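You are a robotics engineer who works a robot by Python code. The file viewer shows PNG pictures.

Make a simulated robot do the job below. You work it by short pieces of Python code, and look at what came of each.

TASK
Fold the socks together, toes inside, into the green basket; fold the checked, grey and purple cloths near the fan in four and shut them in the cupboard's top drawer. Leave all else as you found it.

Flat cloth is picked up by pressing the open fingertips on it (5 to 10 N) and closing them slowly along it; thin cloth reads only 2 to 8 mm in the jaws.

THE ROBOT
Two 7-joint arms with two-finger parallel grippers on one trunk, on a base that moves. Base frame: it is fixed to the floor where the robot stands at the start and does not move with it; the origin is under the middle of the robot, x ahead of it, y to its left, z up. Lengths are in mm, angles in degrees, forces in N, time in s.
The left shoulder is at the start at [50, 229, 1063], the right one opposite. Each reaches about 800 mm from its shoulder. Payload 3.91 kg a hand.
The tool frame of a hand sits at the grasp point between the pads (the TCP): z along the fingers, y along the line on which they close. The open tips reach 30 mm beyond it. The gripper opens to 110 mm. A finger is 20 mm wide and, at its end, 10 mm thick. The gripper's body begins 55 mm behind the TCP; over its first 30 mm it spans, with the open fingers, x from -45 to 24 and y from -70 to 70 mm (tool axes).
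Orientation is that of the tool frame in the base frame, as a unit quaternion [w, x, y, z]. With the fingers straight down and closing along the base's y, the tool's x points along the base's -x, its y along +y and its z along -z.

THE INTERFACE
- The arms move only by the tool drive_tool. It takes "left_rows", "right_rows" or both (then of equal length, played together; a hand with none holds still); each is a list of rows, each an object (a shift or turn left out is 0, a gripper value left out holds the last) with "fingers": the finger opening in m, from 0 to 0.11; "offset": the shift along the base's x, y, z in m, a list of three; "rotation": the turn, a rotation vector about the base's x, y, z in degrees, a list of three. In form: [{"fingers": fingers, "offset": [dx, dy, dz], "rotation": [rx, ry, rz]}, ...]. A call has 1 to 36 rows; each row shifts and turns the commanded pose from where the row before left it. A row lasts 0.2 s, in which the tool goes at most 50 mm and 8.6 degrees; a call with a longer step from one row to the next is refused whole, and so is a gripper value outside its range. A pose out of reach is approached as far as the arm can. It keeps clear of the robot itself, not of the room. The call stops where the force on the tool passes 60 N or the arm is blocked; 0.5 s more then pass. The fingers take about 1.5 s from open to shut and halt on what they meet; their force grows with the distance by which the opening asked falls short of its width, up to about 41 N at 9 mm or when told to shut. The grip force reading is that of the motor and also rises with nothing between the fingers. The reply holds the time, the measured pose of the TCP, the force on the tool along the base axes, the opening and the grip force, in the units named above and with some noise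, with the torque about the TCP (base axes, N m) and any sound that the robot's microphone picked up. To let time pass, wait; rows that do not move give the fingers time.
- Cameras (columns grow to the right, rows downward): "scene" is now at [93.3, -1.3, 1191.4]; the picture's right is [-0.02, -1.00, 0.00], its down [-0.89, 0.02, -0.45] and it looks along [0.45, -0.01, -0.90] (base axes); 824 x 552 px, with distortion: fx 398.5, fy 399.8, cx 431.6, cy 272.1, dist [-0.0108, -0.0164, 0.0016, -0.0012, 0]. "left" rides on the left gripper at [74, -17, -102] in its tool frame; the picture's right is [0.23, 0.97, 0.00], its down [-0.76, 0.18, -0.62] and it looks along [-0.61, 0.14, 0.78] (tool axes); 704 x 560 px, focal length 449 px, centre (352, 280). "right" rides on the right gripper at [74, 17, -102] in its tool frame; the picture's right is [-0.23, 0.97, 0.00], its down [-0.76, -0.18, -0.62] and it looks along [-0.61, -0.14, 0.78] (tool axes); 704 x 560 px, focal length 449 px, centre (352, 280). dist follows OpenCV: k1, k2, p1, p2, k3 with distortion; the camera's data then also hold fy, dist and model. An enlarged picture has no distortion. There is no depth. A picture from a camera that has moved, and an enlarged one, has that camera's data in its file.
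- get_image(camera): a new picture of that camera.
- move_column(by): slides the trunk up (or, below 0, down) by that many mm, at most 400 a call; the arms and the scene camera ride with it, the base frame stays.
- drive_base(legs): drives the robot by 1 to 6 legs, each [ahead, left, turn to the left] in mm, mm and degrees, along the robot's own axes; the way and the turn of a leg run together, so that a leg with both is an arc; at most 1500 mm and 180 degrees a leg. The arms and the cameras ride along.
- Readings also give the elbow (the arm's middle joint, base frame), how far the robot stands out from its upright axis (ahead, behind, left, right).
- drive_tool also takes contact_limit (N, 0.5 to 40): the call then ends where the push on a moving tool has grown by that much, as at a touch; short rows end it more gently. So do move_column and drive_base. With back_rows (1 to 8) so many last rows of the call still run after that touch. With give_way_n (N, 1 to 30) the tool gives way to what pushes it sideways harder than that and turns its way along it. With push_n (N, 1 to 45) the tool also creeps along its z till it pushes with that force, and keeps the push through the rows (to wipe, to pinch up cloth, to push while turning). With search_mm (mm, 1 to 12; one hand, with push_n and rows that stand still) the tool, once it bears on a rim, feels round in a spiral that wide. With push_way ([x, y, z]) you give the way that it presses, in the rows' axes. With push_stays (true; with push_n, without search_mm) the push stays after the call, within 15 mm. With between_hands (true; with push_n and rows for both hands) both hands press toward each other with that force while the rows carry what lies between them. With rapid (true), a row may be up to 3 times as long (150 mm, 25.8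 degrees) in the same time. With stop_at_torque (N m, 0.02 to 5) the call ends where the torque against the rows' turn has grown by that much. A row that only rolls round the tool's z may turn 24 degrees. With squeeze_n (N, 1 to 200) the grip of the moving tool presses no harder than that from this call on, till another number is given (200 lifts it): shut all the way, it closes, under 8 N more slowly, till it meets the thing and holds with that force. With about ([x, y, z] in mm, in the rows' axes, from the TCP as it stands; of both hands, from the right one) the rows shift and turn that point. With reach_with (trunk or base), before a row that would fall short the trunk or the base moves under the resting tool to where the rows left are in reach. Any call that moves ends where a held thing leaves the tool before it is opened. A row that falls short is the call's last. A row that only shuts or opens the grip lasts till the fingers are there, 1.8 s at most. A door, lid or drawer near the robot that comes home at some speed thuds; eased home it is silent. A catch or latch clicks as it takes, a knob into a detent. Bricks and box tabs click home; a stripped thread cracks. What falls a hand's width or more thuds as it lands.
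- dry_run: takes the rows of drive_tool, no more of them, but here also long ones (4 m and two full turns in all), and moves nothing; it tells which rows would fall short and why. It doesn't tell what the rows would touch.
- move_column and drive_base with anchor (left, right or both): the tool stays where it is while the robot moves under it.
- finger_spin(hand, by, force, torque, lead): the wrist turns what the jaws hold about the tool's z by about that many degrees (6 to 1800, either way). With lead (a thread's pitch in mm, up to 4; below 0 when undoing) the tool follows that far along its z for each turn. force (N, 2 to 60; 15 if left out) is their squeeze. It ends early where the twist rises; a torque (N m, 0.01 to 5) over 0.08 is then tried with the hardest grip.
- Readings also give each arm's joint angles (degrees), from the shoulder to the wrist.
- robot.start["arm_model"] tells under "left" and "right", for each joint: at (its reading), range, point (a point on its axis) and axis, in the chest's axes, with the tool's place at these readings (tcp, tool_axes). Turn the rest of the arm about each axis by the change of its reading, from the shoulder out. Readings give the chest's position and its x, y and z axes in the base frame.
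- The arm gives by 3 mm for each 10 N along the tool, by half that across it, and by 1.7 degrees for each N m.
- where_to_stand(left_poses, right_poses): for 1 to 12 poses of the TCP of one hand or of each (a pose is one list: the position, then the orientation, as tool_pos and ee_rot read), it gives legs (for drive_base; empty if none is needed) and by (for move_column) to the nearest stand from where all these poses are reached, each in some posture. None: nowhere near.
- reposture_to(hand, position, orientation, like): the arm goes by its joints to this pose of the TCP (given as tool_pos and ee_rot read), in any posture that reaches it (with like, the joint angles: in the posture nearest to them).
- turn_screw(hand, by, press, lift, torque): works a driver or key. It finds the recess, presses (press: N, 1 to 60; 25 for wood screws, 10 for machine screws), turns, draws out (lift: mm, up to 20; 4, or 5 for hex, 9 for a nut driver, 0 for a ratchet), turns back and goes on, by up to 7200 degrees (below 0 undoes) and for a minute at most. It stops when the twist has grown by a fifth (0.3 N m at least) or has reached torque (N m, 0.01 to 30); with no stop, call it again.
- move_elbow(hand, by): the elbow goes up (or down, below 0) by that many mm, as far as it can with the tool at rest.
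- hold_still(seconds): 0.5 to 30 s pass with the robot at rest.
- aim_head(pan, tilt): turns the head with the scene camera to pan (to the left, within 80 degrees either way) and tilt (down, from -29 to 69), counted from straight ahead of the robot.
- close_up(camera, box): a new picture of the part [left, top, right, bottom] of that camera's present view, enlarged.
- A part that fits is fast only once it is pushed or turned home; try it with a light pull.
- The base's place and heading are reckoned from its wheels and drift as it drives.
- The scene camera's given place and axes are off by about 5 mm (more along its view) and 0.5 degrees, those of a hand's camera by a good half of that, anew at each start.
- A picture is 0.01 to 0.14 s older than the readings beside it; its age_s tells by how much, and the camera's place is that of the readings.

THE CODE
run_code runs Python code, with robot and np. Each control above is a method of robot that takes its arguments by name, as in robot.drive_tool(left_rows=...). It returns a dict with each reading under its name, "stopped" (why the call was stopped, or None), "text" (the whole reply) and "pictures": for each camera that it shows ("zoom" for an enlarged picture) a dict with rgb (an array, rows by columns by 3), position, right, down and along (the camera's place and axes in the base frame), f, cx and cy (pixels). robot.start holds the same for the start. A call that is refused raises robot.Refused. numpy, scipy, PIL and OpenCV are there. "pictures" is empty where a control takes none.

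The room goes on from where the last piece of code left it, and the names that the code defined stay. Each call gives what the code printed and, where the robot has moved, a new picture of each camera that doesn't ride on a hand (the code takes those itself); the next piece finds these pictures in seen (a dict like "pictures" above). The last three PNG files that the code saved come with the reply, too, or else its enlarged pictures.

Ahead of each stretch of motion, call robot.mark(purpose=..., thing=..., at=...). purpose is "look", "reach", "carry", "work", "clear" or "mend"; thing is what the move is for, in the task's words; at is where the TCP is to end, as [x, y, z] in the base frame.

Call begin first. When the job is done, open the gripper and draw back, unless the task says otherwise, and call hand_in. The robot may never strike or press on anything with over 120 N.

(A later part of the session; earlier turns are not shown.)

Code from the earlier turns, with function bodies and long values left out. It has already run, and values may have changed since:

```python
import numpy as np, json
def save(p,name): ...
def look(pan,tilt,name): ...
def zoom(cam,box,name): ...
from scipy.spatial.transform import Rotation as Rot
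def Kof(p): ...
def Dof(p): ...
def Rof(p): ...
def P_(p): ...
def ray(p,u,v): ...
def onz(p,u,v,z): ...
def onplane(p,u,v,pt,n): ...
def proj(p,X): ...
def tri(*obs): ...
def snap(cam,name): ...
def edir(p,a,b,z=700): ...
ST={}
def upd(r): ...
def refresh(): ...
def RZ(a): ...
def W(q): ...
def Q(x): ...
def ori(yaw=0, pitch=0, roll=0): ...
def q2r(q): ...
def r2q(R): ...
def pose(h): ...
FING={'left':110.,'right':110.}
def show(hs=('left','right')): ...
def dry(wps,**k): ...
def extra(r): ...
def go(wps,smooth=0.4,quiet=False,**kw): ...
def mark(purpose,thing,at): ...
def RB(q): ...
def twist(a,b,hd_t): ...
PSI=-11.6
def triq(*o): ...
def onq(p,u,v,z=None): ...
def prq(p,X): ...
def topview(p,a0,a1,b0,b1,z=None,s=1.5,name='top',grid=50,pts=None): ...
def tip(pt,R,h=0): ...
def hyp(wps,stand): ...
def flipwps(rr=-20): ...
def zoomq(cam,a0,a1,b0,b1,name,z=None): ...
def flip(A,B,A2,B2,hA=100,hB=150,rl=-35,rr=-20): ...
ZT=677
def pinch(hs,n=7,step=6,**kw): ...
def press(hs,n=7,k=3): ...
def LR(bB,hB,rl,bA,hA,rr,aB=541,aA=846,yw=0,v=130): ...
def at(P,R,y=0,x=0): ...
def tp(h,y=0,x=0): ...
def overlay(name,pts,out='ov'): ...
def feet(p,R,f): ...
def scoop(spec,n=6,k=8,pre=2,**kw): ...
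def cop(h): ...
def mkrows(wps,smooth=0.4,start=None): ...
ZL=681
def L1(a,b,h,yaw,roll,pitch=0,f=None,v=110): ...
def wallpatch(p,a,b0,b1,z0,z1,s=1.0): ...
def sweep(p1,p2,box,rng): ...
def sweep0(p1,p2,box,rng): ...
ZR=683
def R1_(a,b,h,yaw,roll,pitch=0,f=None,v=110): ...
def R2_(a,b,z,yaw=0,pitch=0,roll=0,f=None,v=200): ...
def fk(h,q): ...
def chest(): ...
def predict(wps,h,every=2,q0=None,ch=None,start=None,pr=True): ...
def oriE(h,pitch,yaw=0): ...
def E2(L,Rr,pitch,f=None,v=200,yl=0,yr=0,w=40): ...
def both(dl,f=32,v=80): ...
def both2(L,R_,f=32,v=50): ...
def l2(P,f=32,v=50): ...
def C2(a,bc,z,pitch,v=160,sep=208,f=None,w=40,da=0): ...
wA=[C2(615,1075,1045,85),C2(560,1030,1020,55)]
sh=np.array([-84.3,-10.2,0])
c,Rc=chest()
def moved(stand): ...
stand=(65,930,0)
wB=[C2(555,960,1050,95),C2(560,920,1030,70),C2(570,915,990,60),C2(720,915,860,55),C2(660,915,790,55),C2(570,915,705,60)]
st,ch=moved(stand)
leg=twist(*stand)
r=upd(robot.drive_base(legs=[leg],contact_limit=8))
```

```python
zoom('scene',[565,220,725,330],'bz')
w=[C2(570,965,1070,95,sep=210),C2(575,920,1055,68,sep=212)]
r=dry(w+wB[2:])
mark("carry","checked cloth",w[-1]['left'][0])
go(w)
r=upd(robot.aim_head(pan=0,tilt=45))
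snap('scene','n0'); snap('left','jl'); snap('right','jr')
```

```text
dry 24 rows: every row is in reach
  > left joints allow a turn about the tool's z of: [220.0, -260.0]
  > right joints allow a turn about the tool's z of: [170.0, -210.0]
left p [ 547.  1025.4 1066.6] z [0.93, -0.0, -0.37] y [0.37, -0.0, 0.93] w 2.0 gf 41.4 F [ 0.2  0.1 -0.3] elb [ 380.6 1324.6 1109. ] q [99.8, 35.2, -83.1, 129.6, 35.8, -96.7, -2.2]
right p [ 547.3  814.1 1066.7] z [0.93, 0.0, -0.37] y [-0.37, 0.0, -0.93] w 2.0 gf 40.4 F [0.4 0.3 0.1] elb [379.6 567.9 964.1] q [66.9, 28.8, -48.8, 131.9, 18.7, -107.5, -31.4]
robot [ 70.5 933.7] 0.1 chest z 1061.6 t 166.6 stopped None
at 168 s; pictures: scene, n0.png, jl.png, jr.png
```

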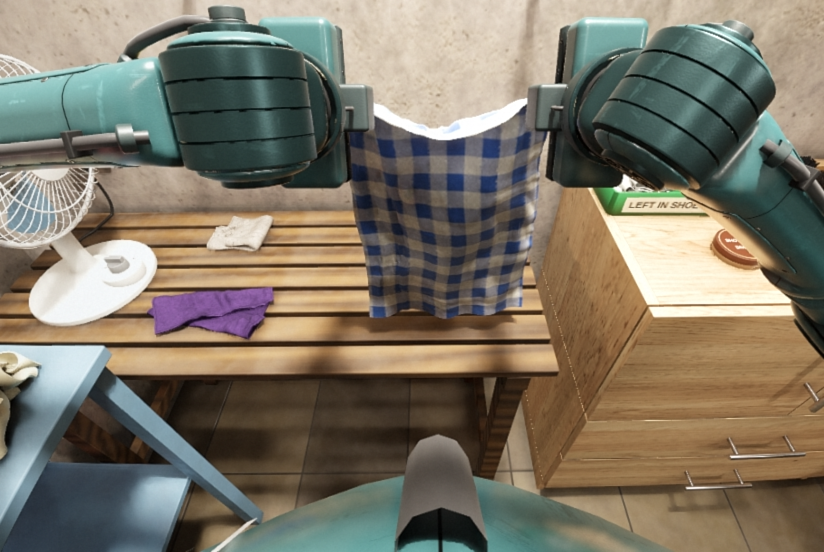

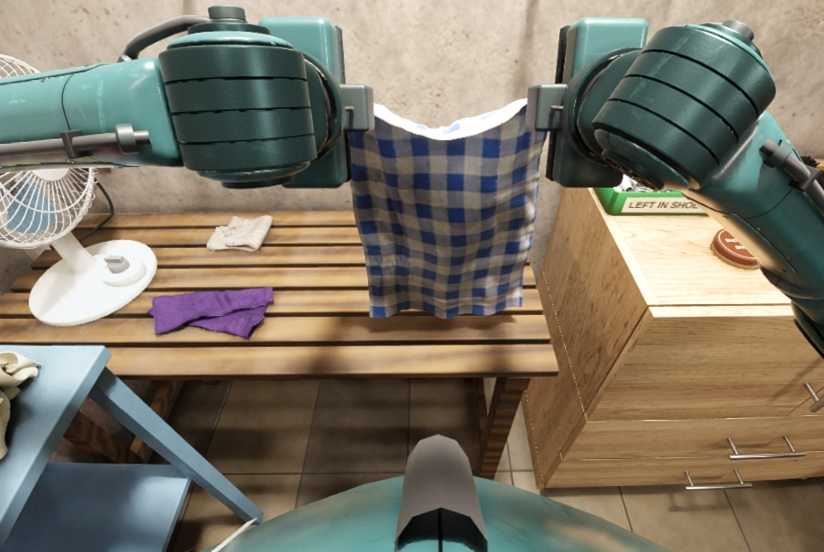

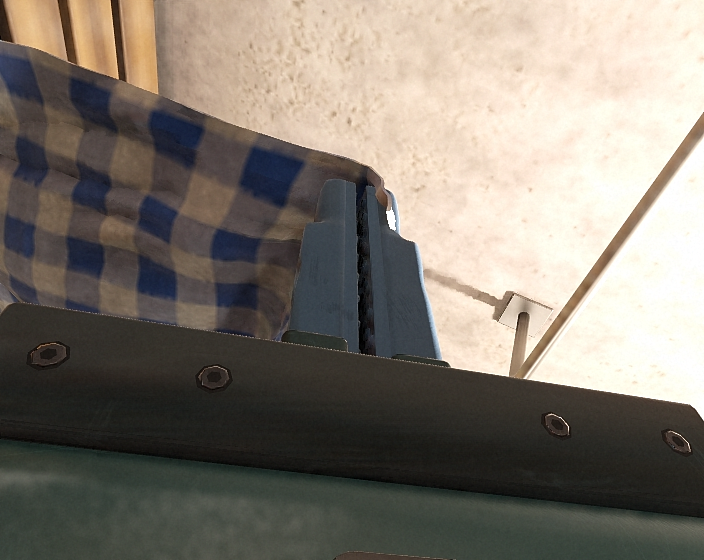

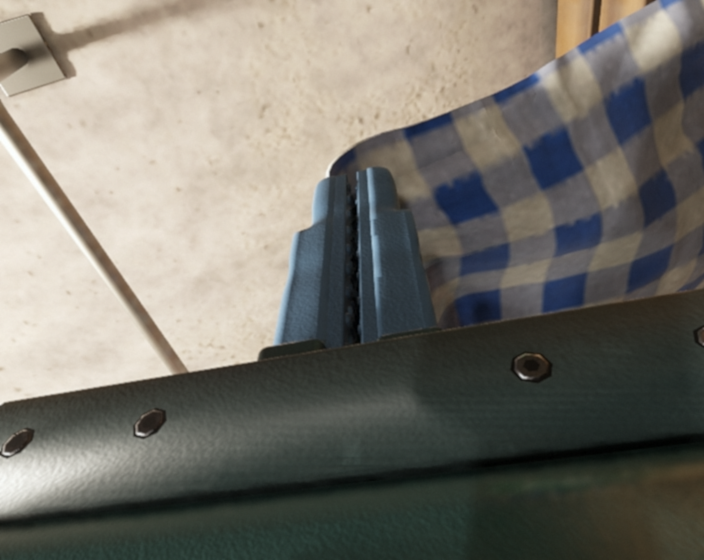

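```python
zoom('scene',[340,230,570,384],'nz')
for a in(570,585): print([Q(onplane('n0',u,v,W([a,0,0]),W([1,0,0]))) for u,v in[(371,318),(445,319),(522,305)]])
print('table corner',onq('n0',557,374),'edge',onq('n0',120,377),'back',onq('n0',200,212),'purple',onq('n0',273,303,686))
topview('n0',460,960,700,1500,z=ZT,s=1.3,name='top2')
```

```text
[array([ 570. , 1027.9,  725.4]), array([570. , 912.7, 722.7]), array([570. , 797.7, 756.2])]
[array([ 585. , 1031.5,  706.5]), array([585. , 911.9, 703.7]), array([585. , 792.4, 738.5])]
table corner [500.4 742.7 677. ] edge [ 494.3 1409.1  677. ] back [ 911.  1456.1  677. ] purple [ 634.4 1209.8  686. ]
at 168 s; pictures: nz.png, top2.png
```

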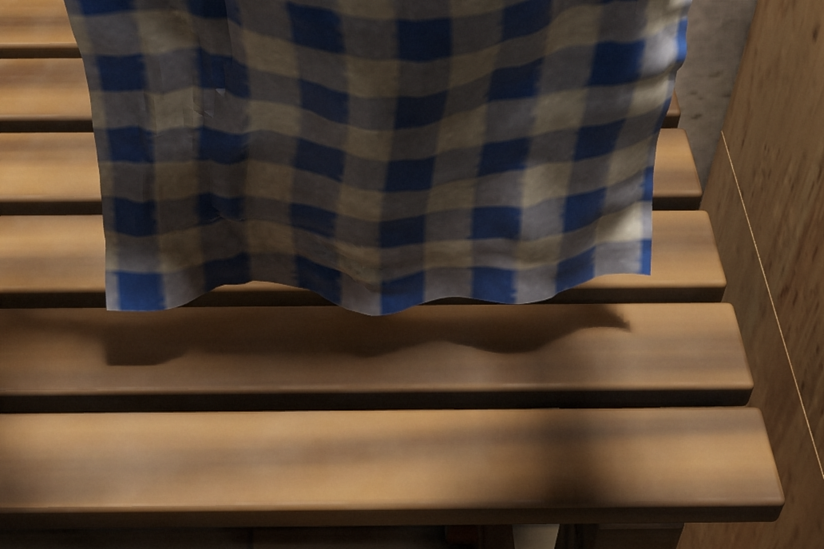

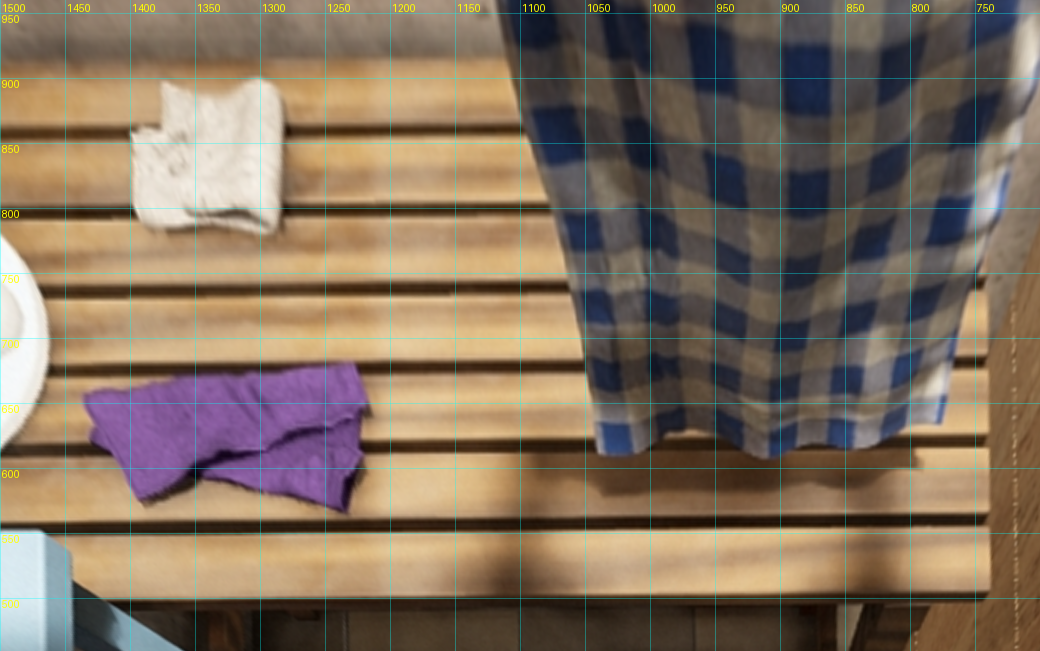

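```python
S=215
w=[C2(570,920,1035,66,sep=S,v=100),C2(600,920,1000,63,sep=S,v=130),C2(765,920,850,55,sep=S,v=150),C2(745,920,820,55,sep=S,v=120),C2(665,920,760,57,sep=S,v=130)]
r=dry(w+[C2(600,920,700,60,sep=S)])
if 'every row' in r['text']:
    mark("work","checked cloth",C2(600,920,700,60,sep=S)['left'][0]); go(w)
    snap('left','jl'); snap('right','jr'); zoomq('scene',520,820,770,1070,'kz')
```

```text
dry 21 rows: every row is in reach
  > left joints allow a turn about the tool's z of: [220.0, -240.0]
  > right joints allow a turn about the tool's z of: [140.0, -210.0]
left p [ 639.8 1028.1  776.3] z [0.84, 0.0, -0.55] y [0.55, 0.0, 0.84] w 2.0 gf 41.1 F [ 0.1  0.1 -0.4] elb [ 382.8 1298.6  965.9] q [70.9, 29.6, -99.4, 99.2, 9.9, -68.4, 4.6]
right p [639.8 812.6 776.8] z [0.84, -0.01, -0.55] y [-0.55, -0.0, -0.84] w 2.0 gf 39.7 F [0.5 0.2 0. ] elb [311.1 568.1 859. ] q [41.7, 29.4, -61.6, 101.0, -0.3, -68.7, -24.4]
robot [ 70.5 933.7] 0.1 chest z 1060.8 t 172.0 stopped None
at 172 s; pictures: scene, jl.png, jr.png, kz.png
```

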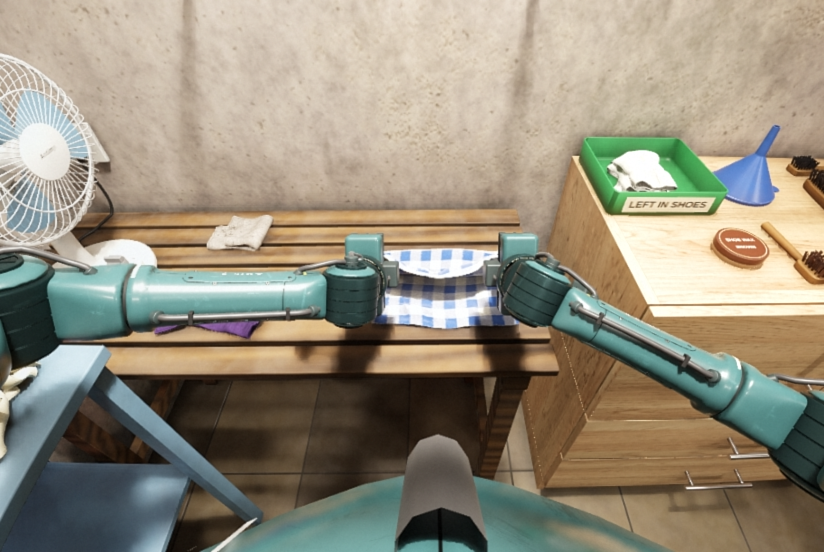

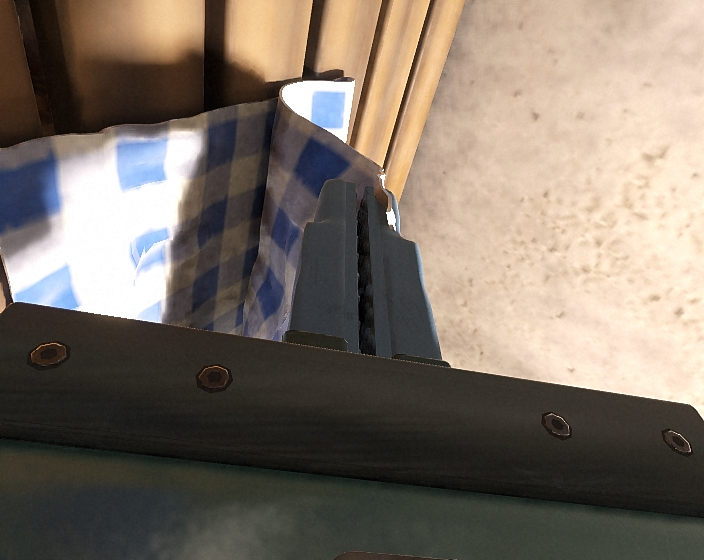

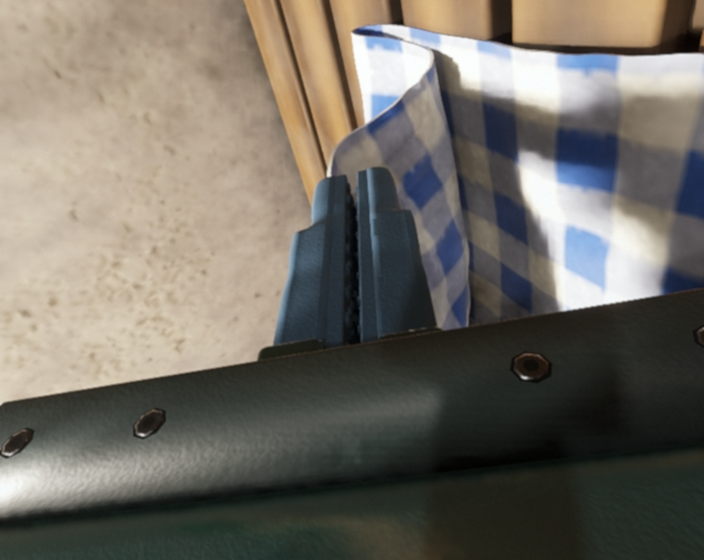

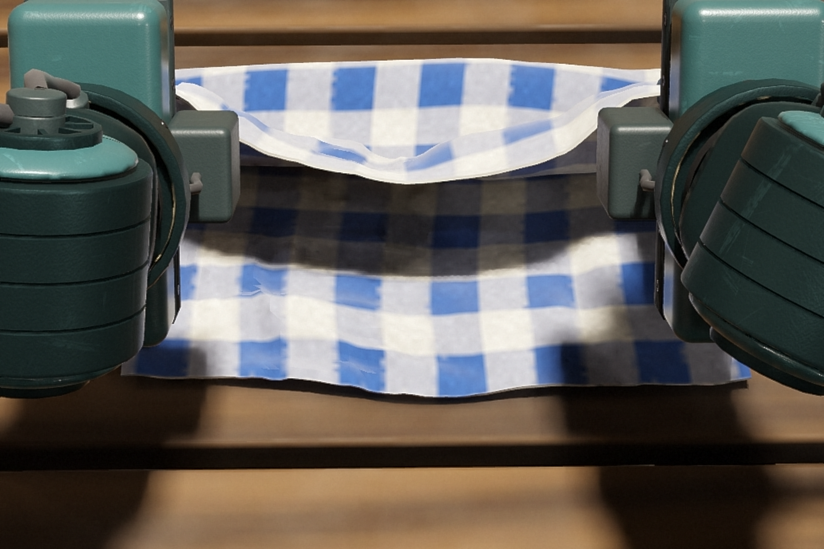

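```python
print('head',onq('kz',122,375,ZT+4),onq('kz',750,379,ZT+4),onq('kz',440,396,ZT+6),'fold',onq('kz',440,58,ZT+15))
print('left cam edge',onq('jl',0,147,ZL+3),onq('jl',150,126,ZL+3),onq('jl',354,82,ZL+8))
print('right cam edge',onq('jr',700,54,ZR+3),onq('jr',550,52,ZR+3),onq('jr',353,32,ZR+8))
zoom('left',[290,130,430,270],'jlz'); zoom('right',[270,120,410,260],'jrz'); print(tp('left'),tp('right'))
```

```text
head [ 593.6 1034.1  681. ] [591.5 787.6 681. ] [581.8 909.5 683. ] fold [768.2 904.8 692. ]
left cam edge [ 597.6 1033.2  684. ] [ 645.1 1030.7  684. ] [ 772.5 1035.3  689. ]
right cam edge [602.8 783.7 686. ] [646.2 785.1 686. ] [754.6 779.  691. ]
[ 665.  1028.1  759.9] [664.8 812.4 760.3]
at 172 s; pictures: jlz.png, jrz.png
```

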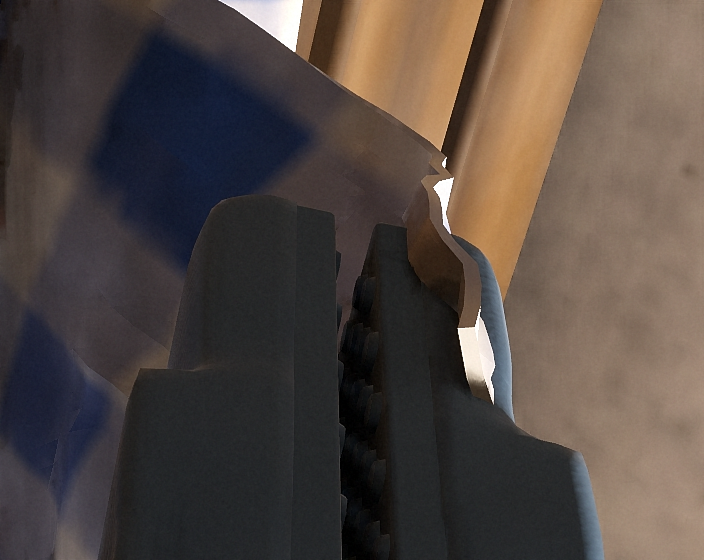

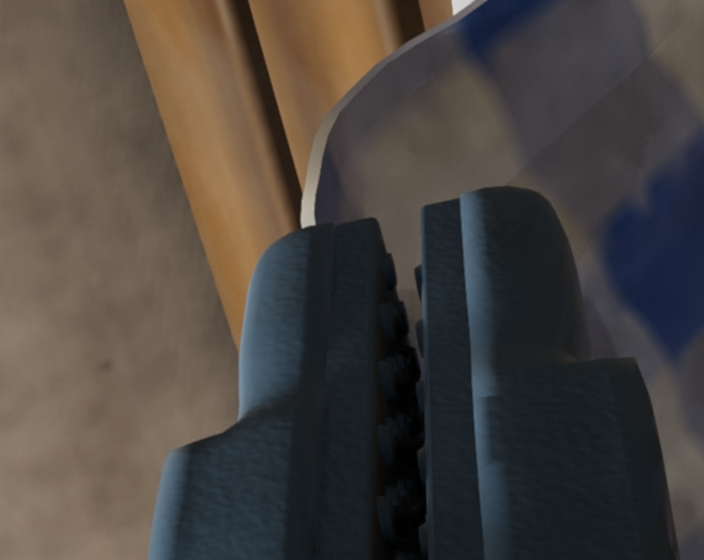

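```python
w=[E2([632,1019,728],[634,797,730],52,v=90),E2([611,1018,ZL+17],[613,796,ZR+17],48,v=70)]
go(w); snap('left','jl'); snap('right','jr'); zoomq('scene',520,820,770,1070,'kz')
```

```text
> left joints allow a turn about the tool's z of: [220.0, -230.0]
  > right joints allow a turn about the tool's z of: [150.0, -210.0]
left p [ 587.9 1017.3  718.3] z [0.75, 0.0, -0.67] y [0.67, -0.0, 0.75] w 2.0 gf 40.8 F [-0.   0.1  0.2] elb [ 375.8 1293.   943.1] q [66.0, 28.4, -101.7, 101.2, 12.8, -70.7, 6.2]
right p [591.  795.9 720. ] z [0.74, 0.0, -0.67] y [-0.67, -0.0, -0.74] w 2.0 gf 39.5 F [0.3 0.1 0.2] elb [280.8 546.7 848.9] q [35.5, 33.8, -62.5, 104.6, 3.9, -68.9, -24.0]
robot [ 70.5 933.7] 0.1 chest z 1061.0 t 173.9 stopped None
at 174 s; pictures: scene, jl.png, jr.png, kz.png
```

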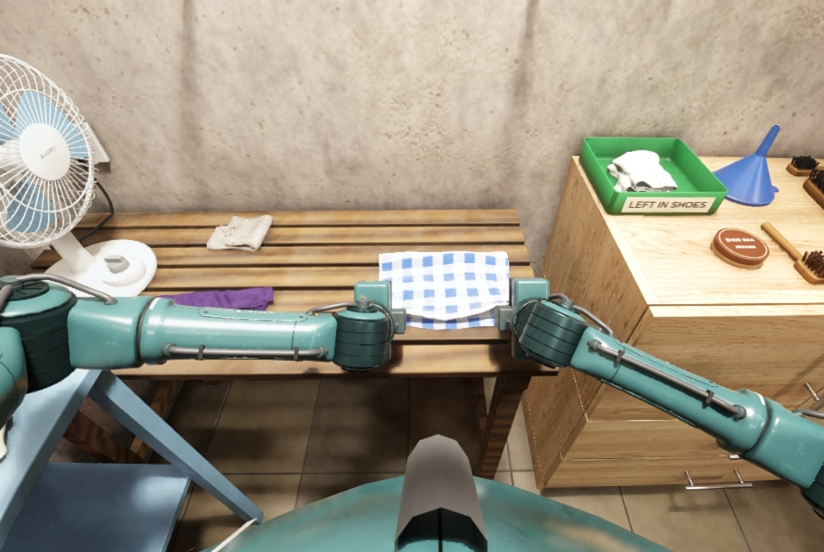

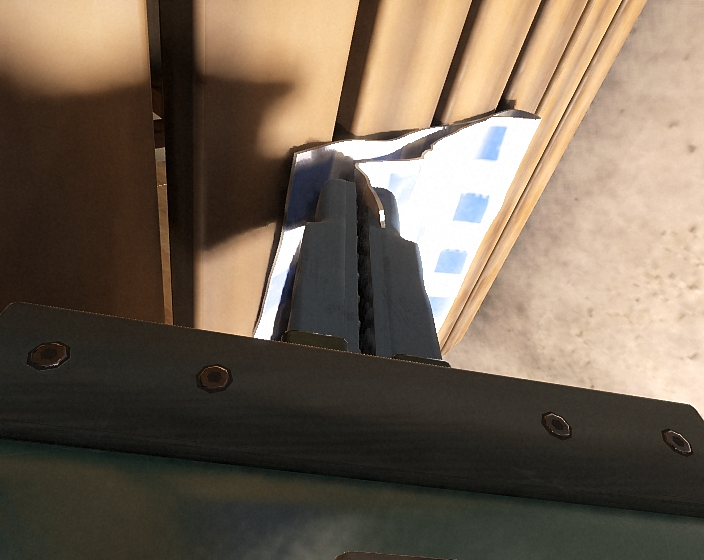

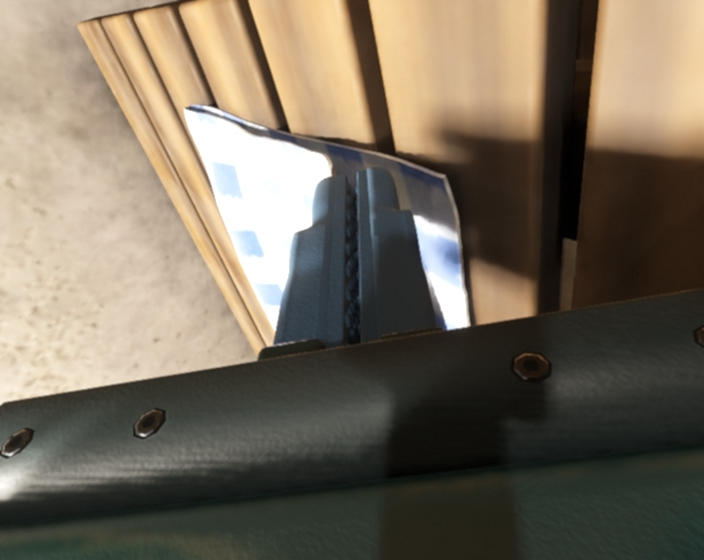

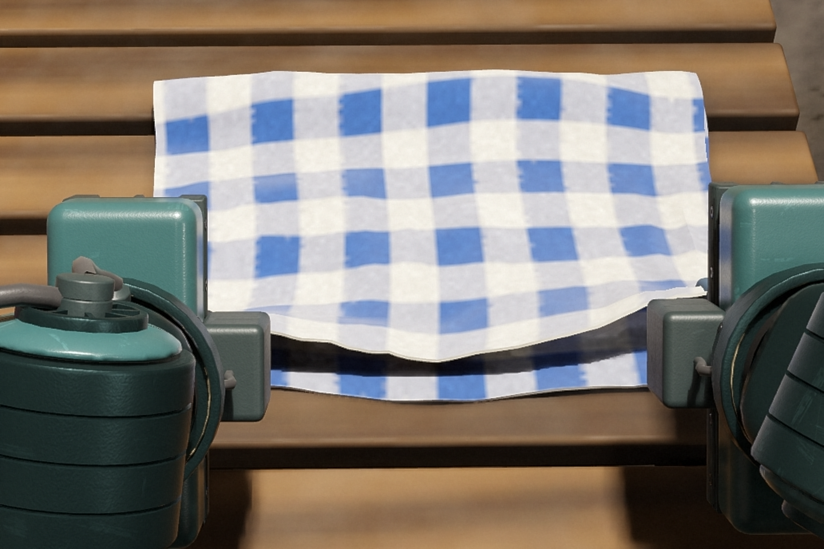

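```python
mark("clear","checked cloth",[540,1100,800])
w=[E2([606,1018,ZL+15],[607,795,ZR+15],48,v=40),E2([608,1018,ZL+20],[609,795,ZR+20],48,f=16,v=40)|{'T':0.5},E2([570,1018,ZL+24],[571,795,ZR+24],47,f=20,v=80),
   {'left':([560,1130,810],Rot.from_euler('y',-25,degrees=True)*ori(-60),50),'right':([570,800,820],Rot.from_euler('y',-30,degrees=True)*ori(55),52),'v':180}]
r=dry(w); go(w)
zoomq('scene',540,810,760,1060,'kz'); topview('kz',540,810,750,1070,z=ZT+6,s=2.6,name='top2',grid=20)
```

```text
dry 13 rows: every row is in reach
  > left joints allow a turn about the tool's z of: [190.0, -230.0]
  > right joints allow a turn about the tool's z of: [140.0, -220.0]
left p [ 561.1 1130.9  810.7] z [0.42, -0.01, -0.91] y [0.79, 0.5, 0.36] w 48.8 gf 0.1 F [0.2 0.1 0. ] elb [ 324.7 1387.4 1001.3] q [73.0, 50.2, -84.3, 112.6, 55.0, -76.0, 5.6]
right p [570.1 800.1 820.5] z [0.5, -0.0, -0.87] y [-0.71, 0.58, -0.41] w 50.5 gf 0.1 F [ 0.3 -0.1  0. ] elb [314.1 584.  852.1] q [40.1, 25.4, -43.4, 111.4, 25.7, -100.0, -6.6]
robot [ 70.5 933.7] 0.1 chest z 1061.6 t 176.9 stopped None
at 177 s; pictures: scene, kz.png, top2.png
```

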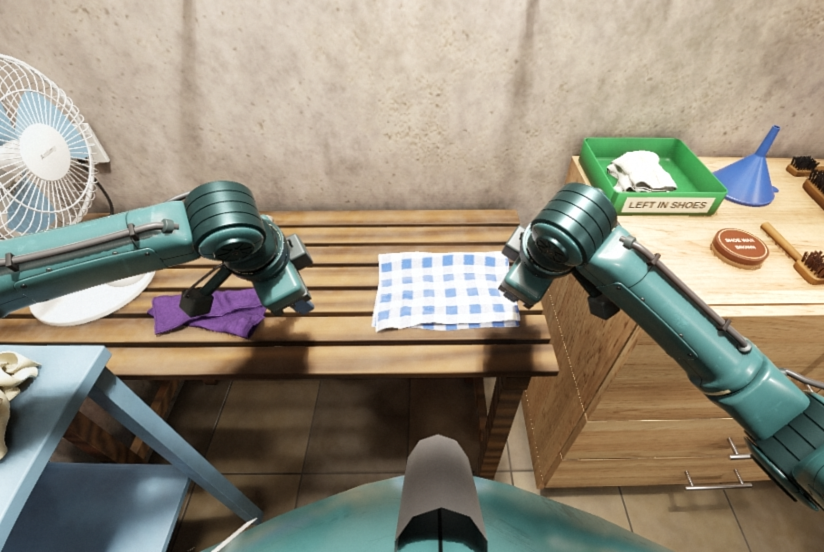

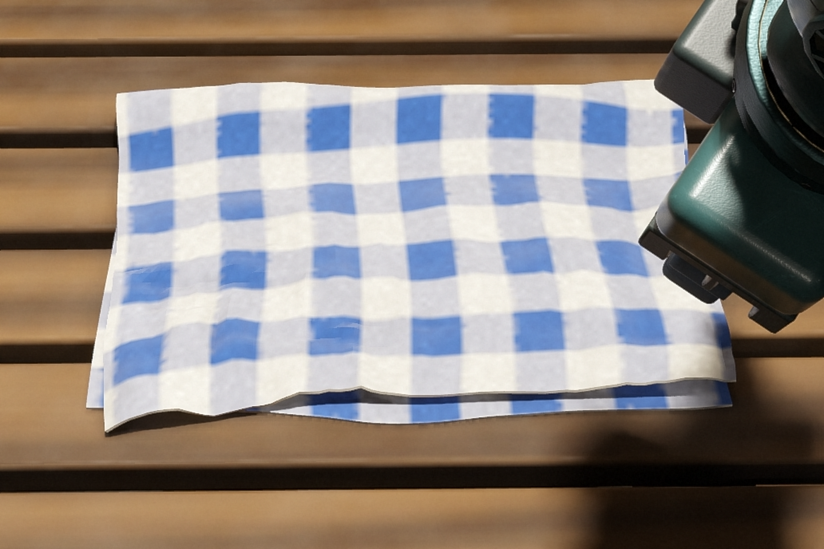

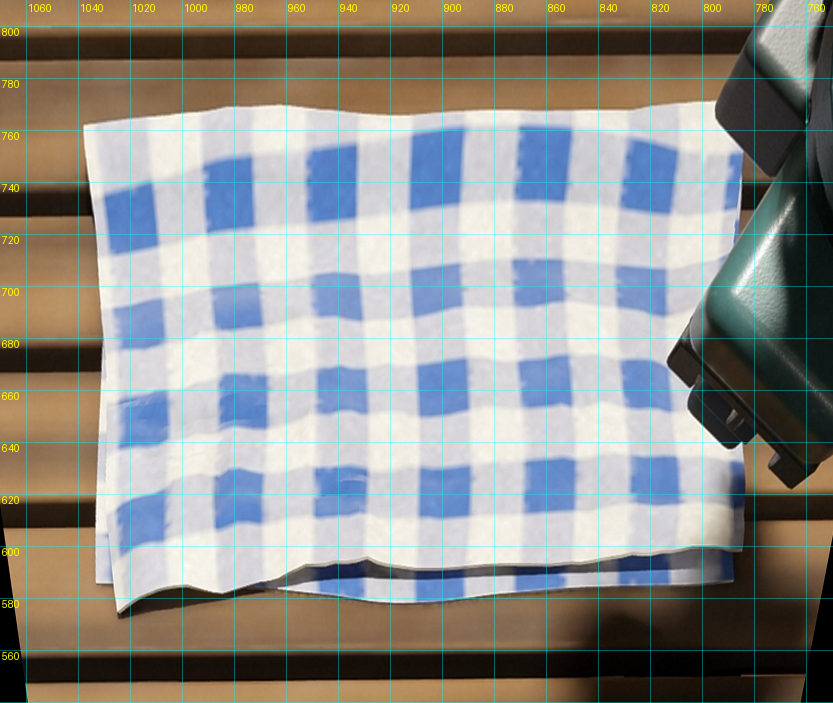

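```python
def atc(P,R,y=0):
    """TCP for the lowest line of the fingertip (at tool y) at P"""
    x=R.apply([1,0,0]); return at(P,R,y,-np.sign(x[2])*8 if abs(x[2])>0.12 else 0)
def tpc(h,y=0):
    p,R=pose(h); x=R.apply([1,0,0]); return tp(h,y,-np.sign(x[2])*8 if abs(x[2])>0.12 else 0)
def HR(a,b,h,yaw,pitch,roll,f=None,v=110,y=0,hand='right',**k):
    R=ori(yaw,pitch,roll); return {hand:(atc([a,b,(ZR if hand=='right' else ZL)+h],R,y),R,f),'v':v,**k}
def HL(*a,**k): return HR(*a,hand='left',**k)
w=[HR(645,960,80,10,25,-2,52,v=200,y=-26)|{'left':([560,1215,810],ori(0,15),50)},HR(661,983,24,0,25,-3,52,v=120,y=-26)]
w2=[HR(661,983,4,0,25,-3,y=-26),HR(661,975,50,0,25,0),HR(661,910,85,0,25,10),HR(661,834,20,0,25,25)]
r=dry(w+w2)
if 'every row' in r['text']:
    mark("reach","checked cloth",w2[0]['right'][0]); go(w); snap('right','jr'); overlay('jr',feet(*w2[0]['right'][:2],52)); snap('left','pl0')
    print(onq('jr',470,150,ZR+4))
```

```text
dry 25 rows: every row is in reach
  > left joints allow a turn about the tool's z of: [220.0, -130.0]
  > right joints allow a turn about the tool's z of: [10.0, -240.0]
left p [ 559.7 1215.3  808.5] z [0.26, 0.01, -0.97] y [0.0, 1.0, 0.01] w 48.8 gf 0.0 F [ 0.1  0.  -0.2] elb [ 288.1 1416.1  999. ] q [68.1, 58.3, -75.0, 105.8, 66.7, -79.3, 47.0]
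right p [ 654.8 1010.8  736.2] z [0.43, -0.05, -0.9] y [-0.0, 1.0, -0.06] w 50.5 gf 0.1 F [ 0.3  0.3 -0.1] elb [351.8 818.4 891.1] q [50.8, -19.1, -42.0, 47.2, 1.9, -80.5, 43.3]
robot [ 70.5 933.7] 0.1 chest z 1061.6 t 180.0 stopped None
[ 672.8 1051.7  687. ]
at 180 s; pictures: scene, jr.png, ov.png, pl0.png
```

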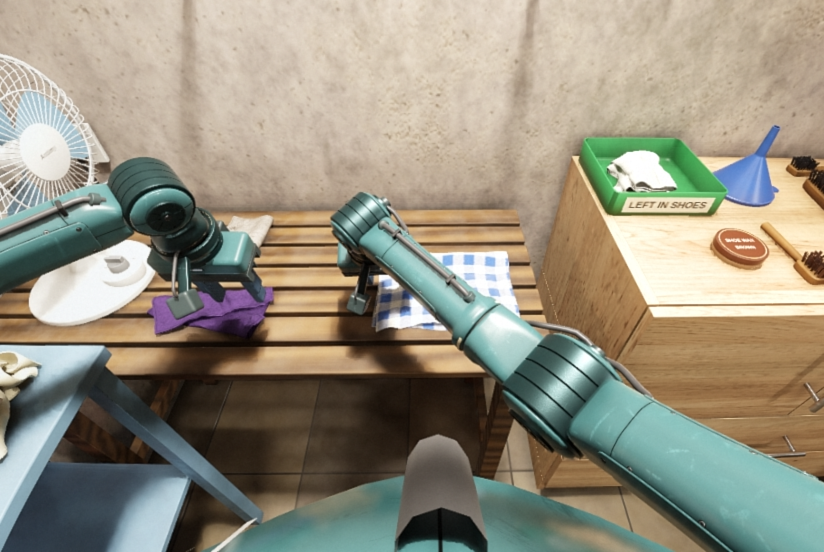

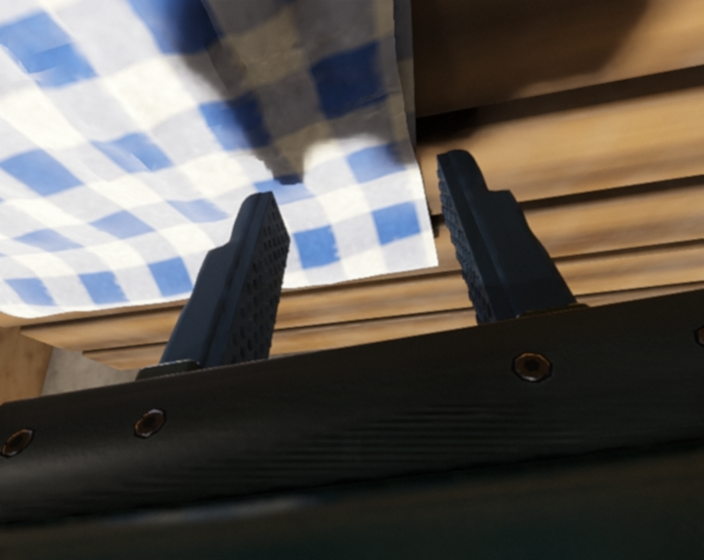

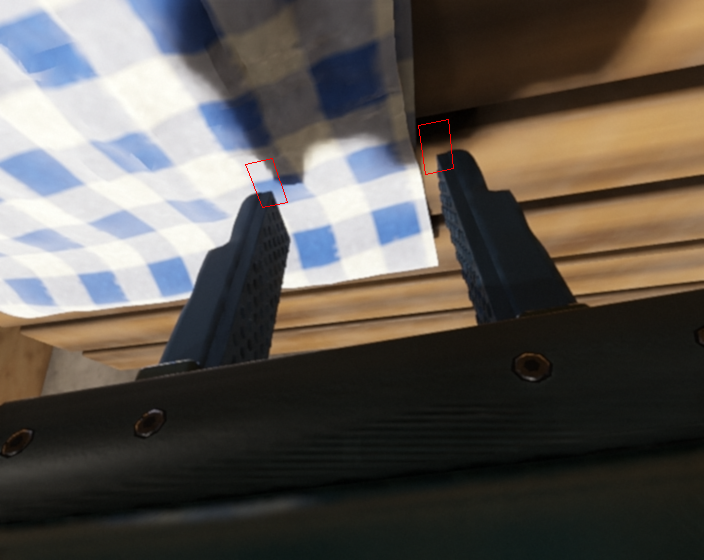

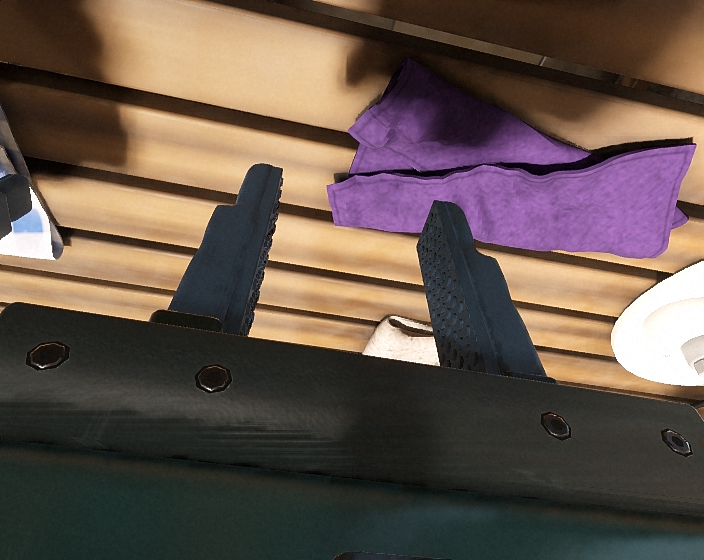

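```python
go([HR(654,985,5,0,25,-3,v=70,y=-26)])
r=press(['right'],6,2); print(tpc('right',-26),tpc('right',36),cop('right')); snap('right','jr')
```

```text
> right joints allow a turn about the tool's z of: [10.0, -240.0]
right p [ 649.3 1012.5  716.4] z [0.42, -0.05, -0.91] y [0.01, 1.0, -0.05] w 50.5 gf 0.0 F [0.5 0.2 0.3] elb [347.1 820.6 885.2] q [49.3, -19.4, -42.3, 45.7, 1.4, -78.3, 44.3]
robot [ 70.5 933.7] 0.1 chest z 1061.6 t 181.2 stopped None
  > right joints allow a turn about the tool's z of: [0.0, -240.0]
right p [ 649.3 1012.3  715.1] z [0.42, -0.05, -0.9] y [0.0, 1.0, -0.05] w 50.2 gf 0.0 F [-1.4 -1.8  6. ] elb [346.  820.2 884. ] q [49.1, -19.4, -42.5, 45.5, 1.2, -77.8, 44.2]
robot [ 70.4 933.7] 0.1 chest z 1061.7 t 181.8 stopped None
[654.7 984.8 685.9] [ 654.8 1046.7  682.7] [16.2 23.6 24.3]
at 182 s; pictures: scene, jr.png
```

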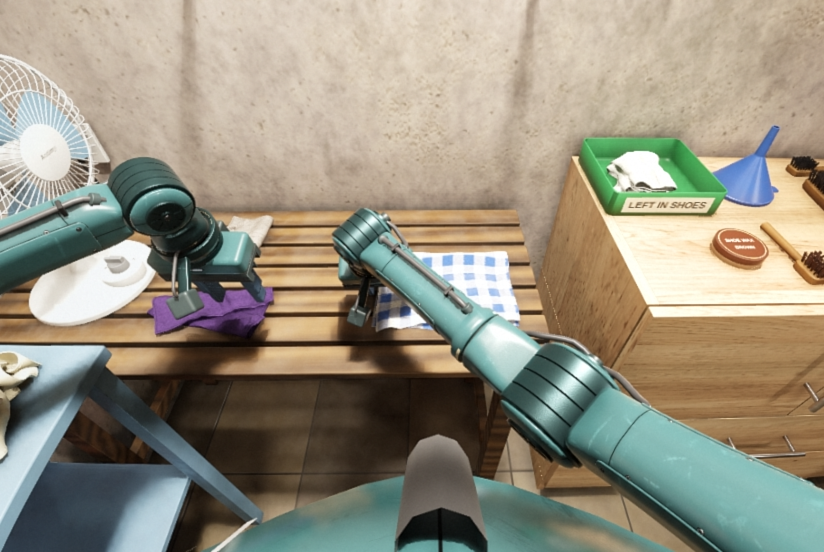

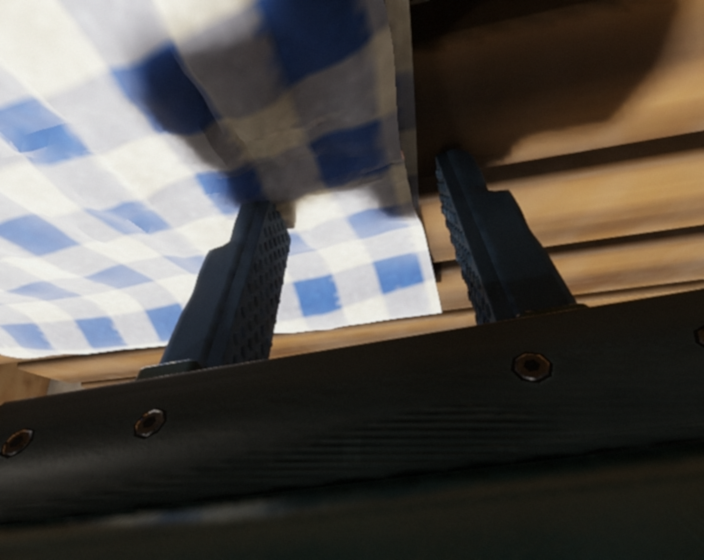

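```python
def scoop2(spec,n=6,k=8,droll=2.5,**kw):
    rows={}
    for h,s in spec.items():
        p,R=pose(h); f0=FING[h]; P=p+R.apply([0,s*f0/2,30]); y=R.apply([0,1,0]); ax=np.cross(-s*y,[0,0,-1]); ax/=np.linalg.norm(ax)
        rs=[{}];pp,RR=p,R
        for i in range(1,k+1):
            f=f0*(1-i/k); Rn=Rot.from_rotvec(ax*np.radians(droll*i/k))*R; pn=P-Rn.apply([0,s*f/2,30])
            rs.append({'fingers':float(f/1000),'offset':(W(pn-pp)/1000).tolist(),'rotation':W(np.degrees((Rn*RR.inv()).as_rotvec())).tolist()});pp,RR=pn,Rn
        rows[h+'_rows']=rs+[{'fingers':0.0}]
    r=upd(robot.drive_tool(**rows,push_n=n,push_way=[0,0,-1],**kw)); extra(r)
    for h in spec: FING[h]=0.
    show(list(spec)); return r
mark("work","checked cloth",HR(654,834,20,0,25,25)['right'][0])
scoop2({'right':-1}); snap('right','jr')
```

```text
> right joints allow a turn about the tool's z of: [40.0, -240.0]
right p [649.3 990.  714.7] z [0.43, -0.08, -0.9] y [-0.0, 1.0, -0.09] w 8.0 gf 9.7 F [0.  2.8 5.8] elb [344.1 804.4 873. ] q [47.3, -16.3, -43.0, 50.6, 0.5, -80.6, 42.8]
robot [ 70.5 933.7] 0.1 chest z 1061.6 t 184.1 stopped None
at 184 s; pictures: scene, jr.png
```

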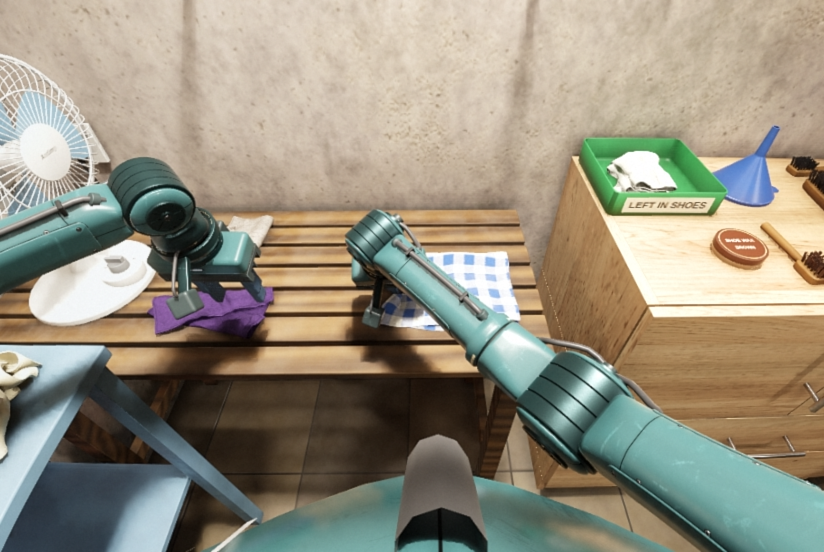

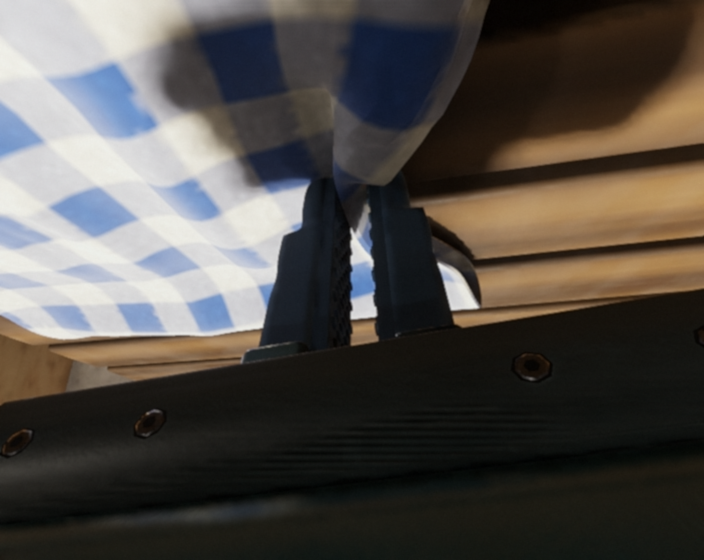

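```python
w=[HR(654,987,12,0,25,-4,v=25),HR(654,974,48,0,25,0),HR(654,935,80,0,25,8),HR(654,885,80,0,25,16),HR(654,850,52,0,25,24),HR(654,835,22,0,25,30)]
r=dry(w)
if 'every row' in r['text']:
    go(w); snap('right','jr'); zoomq('scene',540,810,760,1060,'kz')
```

```text
dry 15 rows: every row is in reach
  > right joints allow a turn about the tool's z of: [140.0, -220.0]
  !! right off by 4.3 mm 0.5 deg
right p [648.7 817.8 727.6] z [0.42, 0.45, -0.79] y [0.0, 0.87, 0.5] w 4.5 gf 41.0 F [ 0.1 -0.1  0.2] elb [284.8 672.1 801.1] q [29.0, 6.9, -13.5, 81.7, 33.9, -76.7, 20.4]
robot [ 70.5 933.7] 0.1 chest z 1061.6 t 187.5 stopped None
at 188 s; pictures: scene, jr.png, kz.png
```

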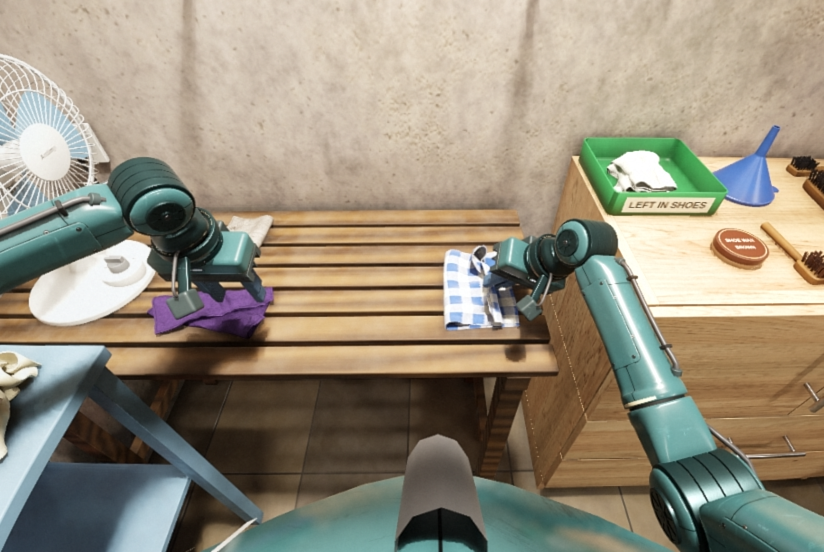

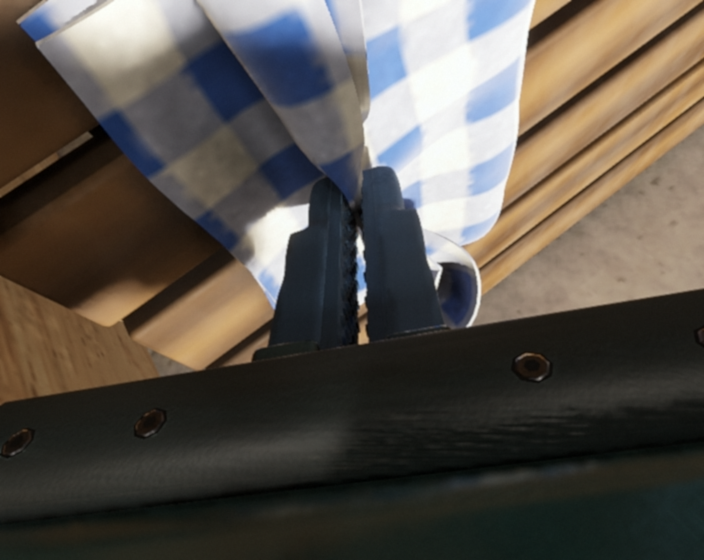

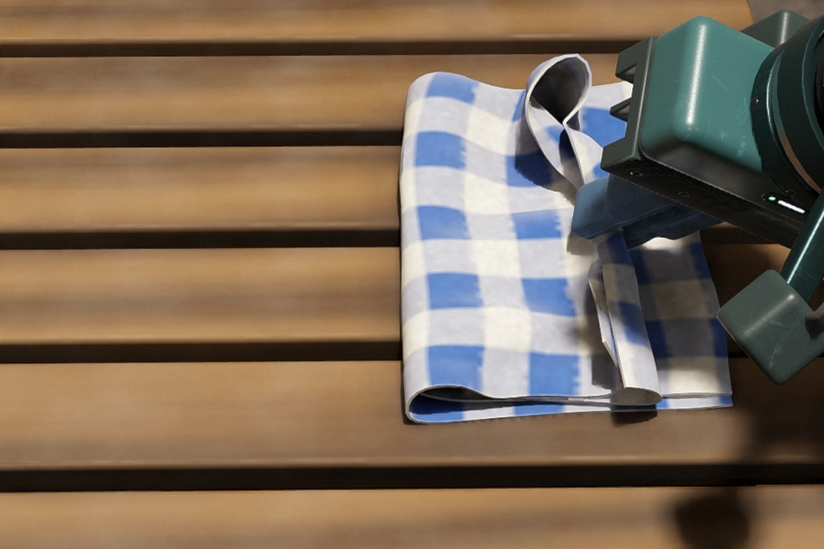

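```python
w=[HR(654,833,17,0,25,30,v=40),HR(654,820,16,0,25,24,f=26,v=40),HR(654,772,15,0,25,8,f=30,v=60),HR(640,770,70,0,25,4,f=45,v=120),HR(590,790,130,0,25,0,f=52,v=150)]
r=dry(w)
if 'every row' in r['text']:
    mark("clear","checked cloth",w[-1]['right'][0]); go(w); snap('right','jr'); zoomq('scene',540,810,740,1000,'kz'); topview('kz',540,810,740,1000,z=ZT+8,s=2.6,name='top2',grid=20)
```

```text
dry 13 rows: every row is in reach
  > right joints allow a turn about the tool's z of: [120.0, -240.0]
right p [583.9 790.4 843.8] z [0.42, 0.0, -0.91] y [0.0, 1.0, 0.0] w 51.2 gf 0.1 F [ 0.5  0.2 -0.1] elb [315.  653.8 826. ] q [36.4, 11.0, -25.6, 106.6, 15.9, -111.4, 29.8]
robot [ 70.5 933.7] 0.1 chest z 1061.6 t 190.6 stopped None
at 191 s; pictures: scene, jr.png, kz.png, top2.png
```

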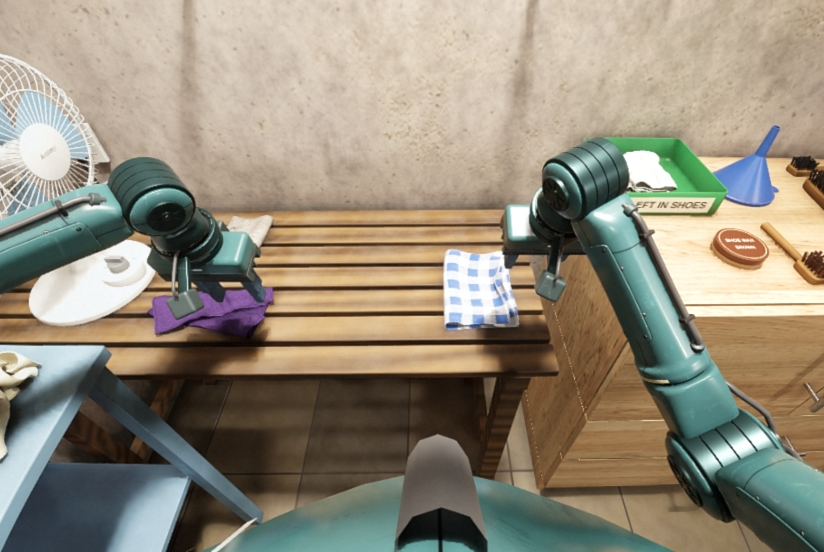

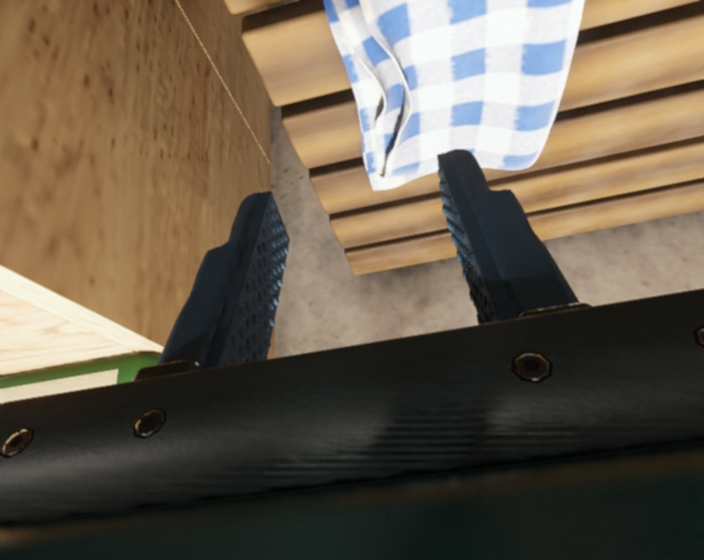

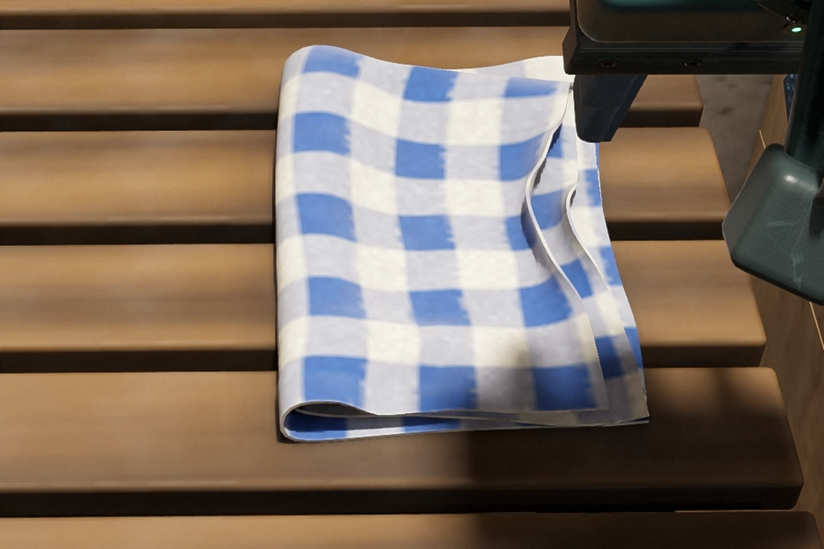

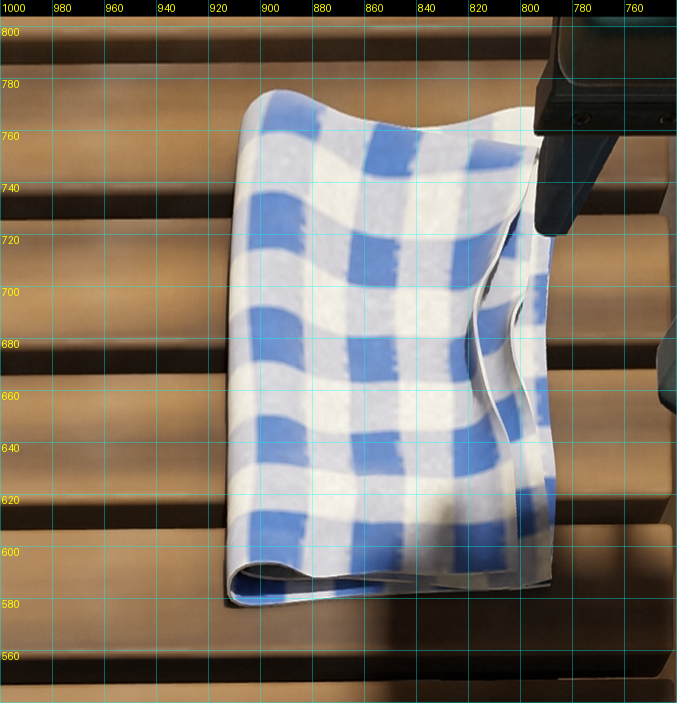

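```python
zoom('left',[315,40,704,280],'plz')
topview('dlz',540,700,1190,1450,z=ZL+5,s=4,name='top1',grid=20)
topview('elz',760,910,1260,1420,z=ZL+5,s=5,name='top2',grid=20)
```

```text
at 191 s; pictures: plz.png, top1.png, top2.png
```

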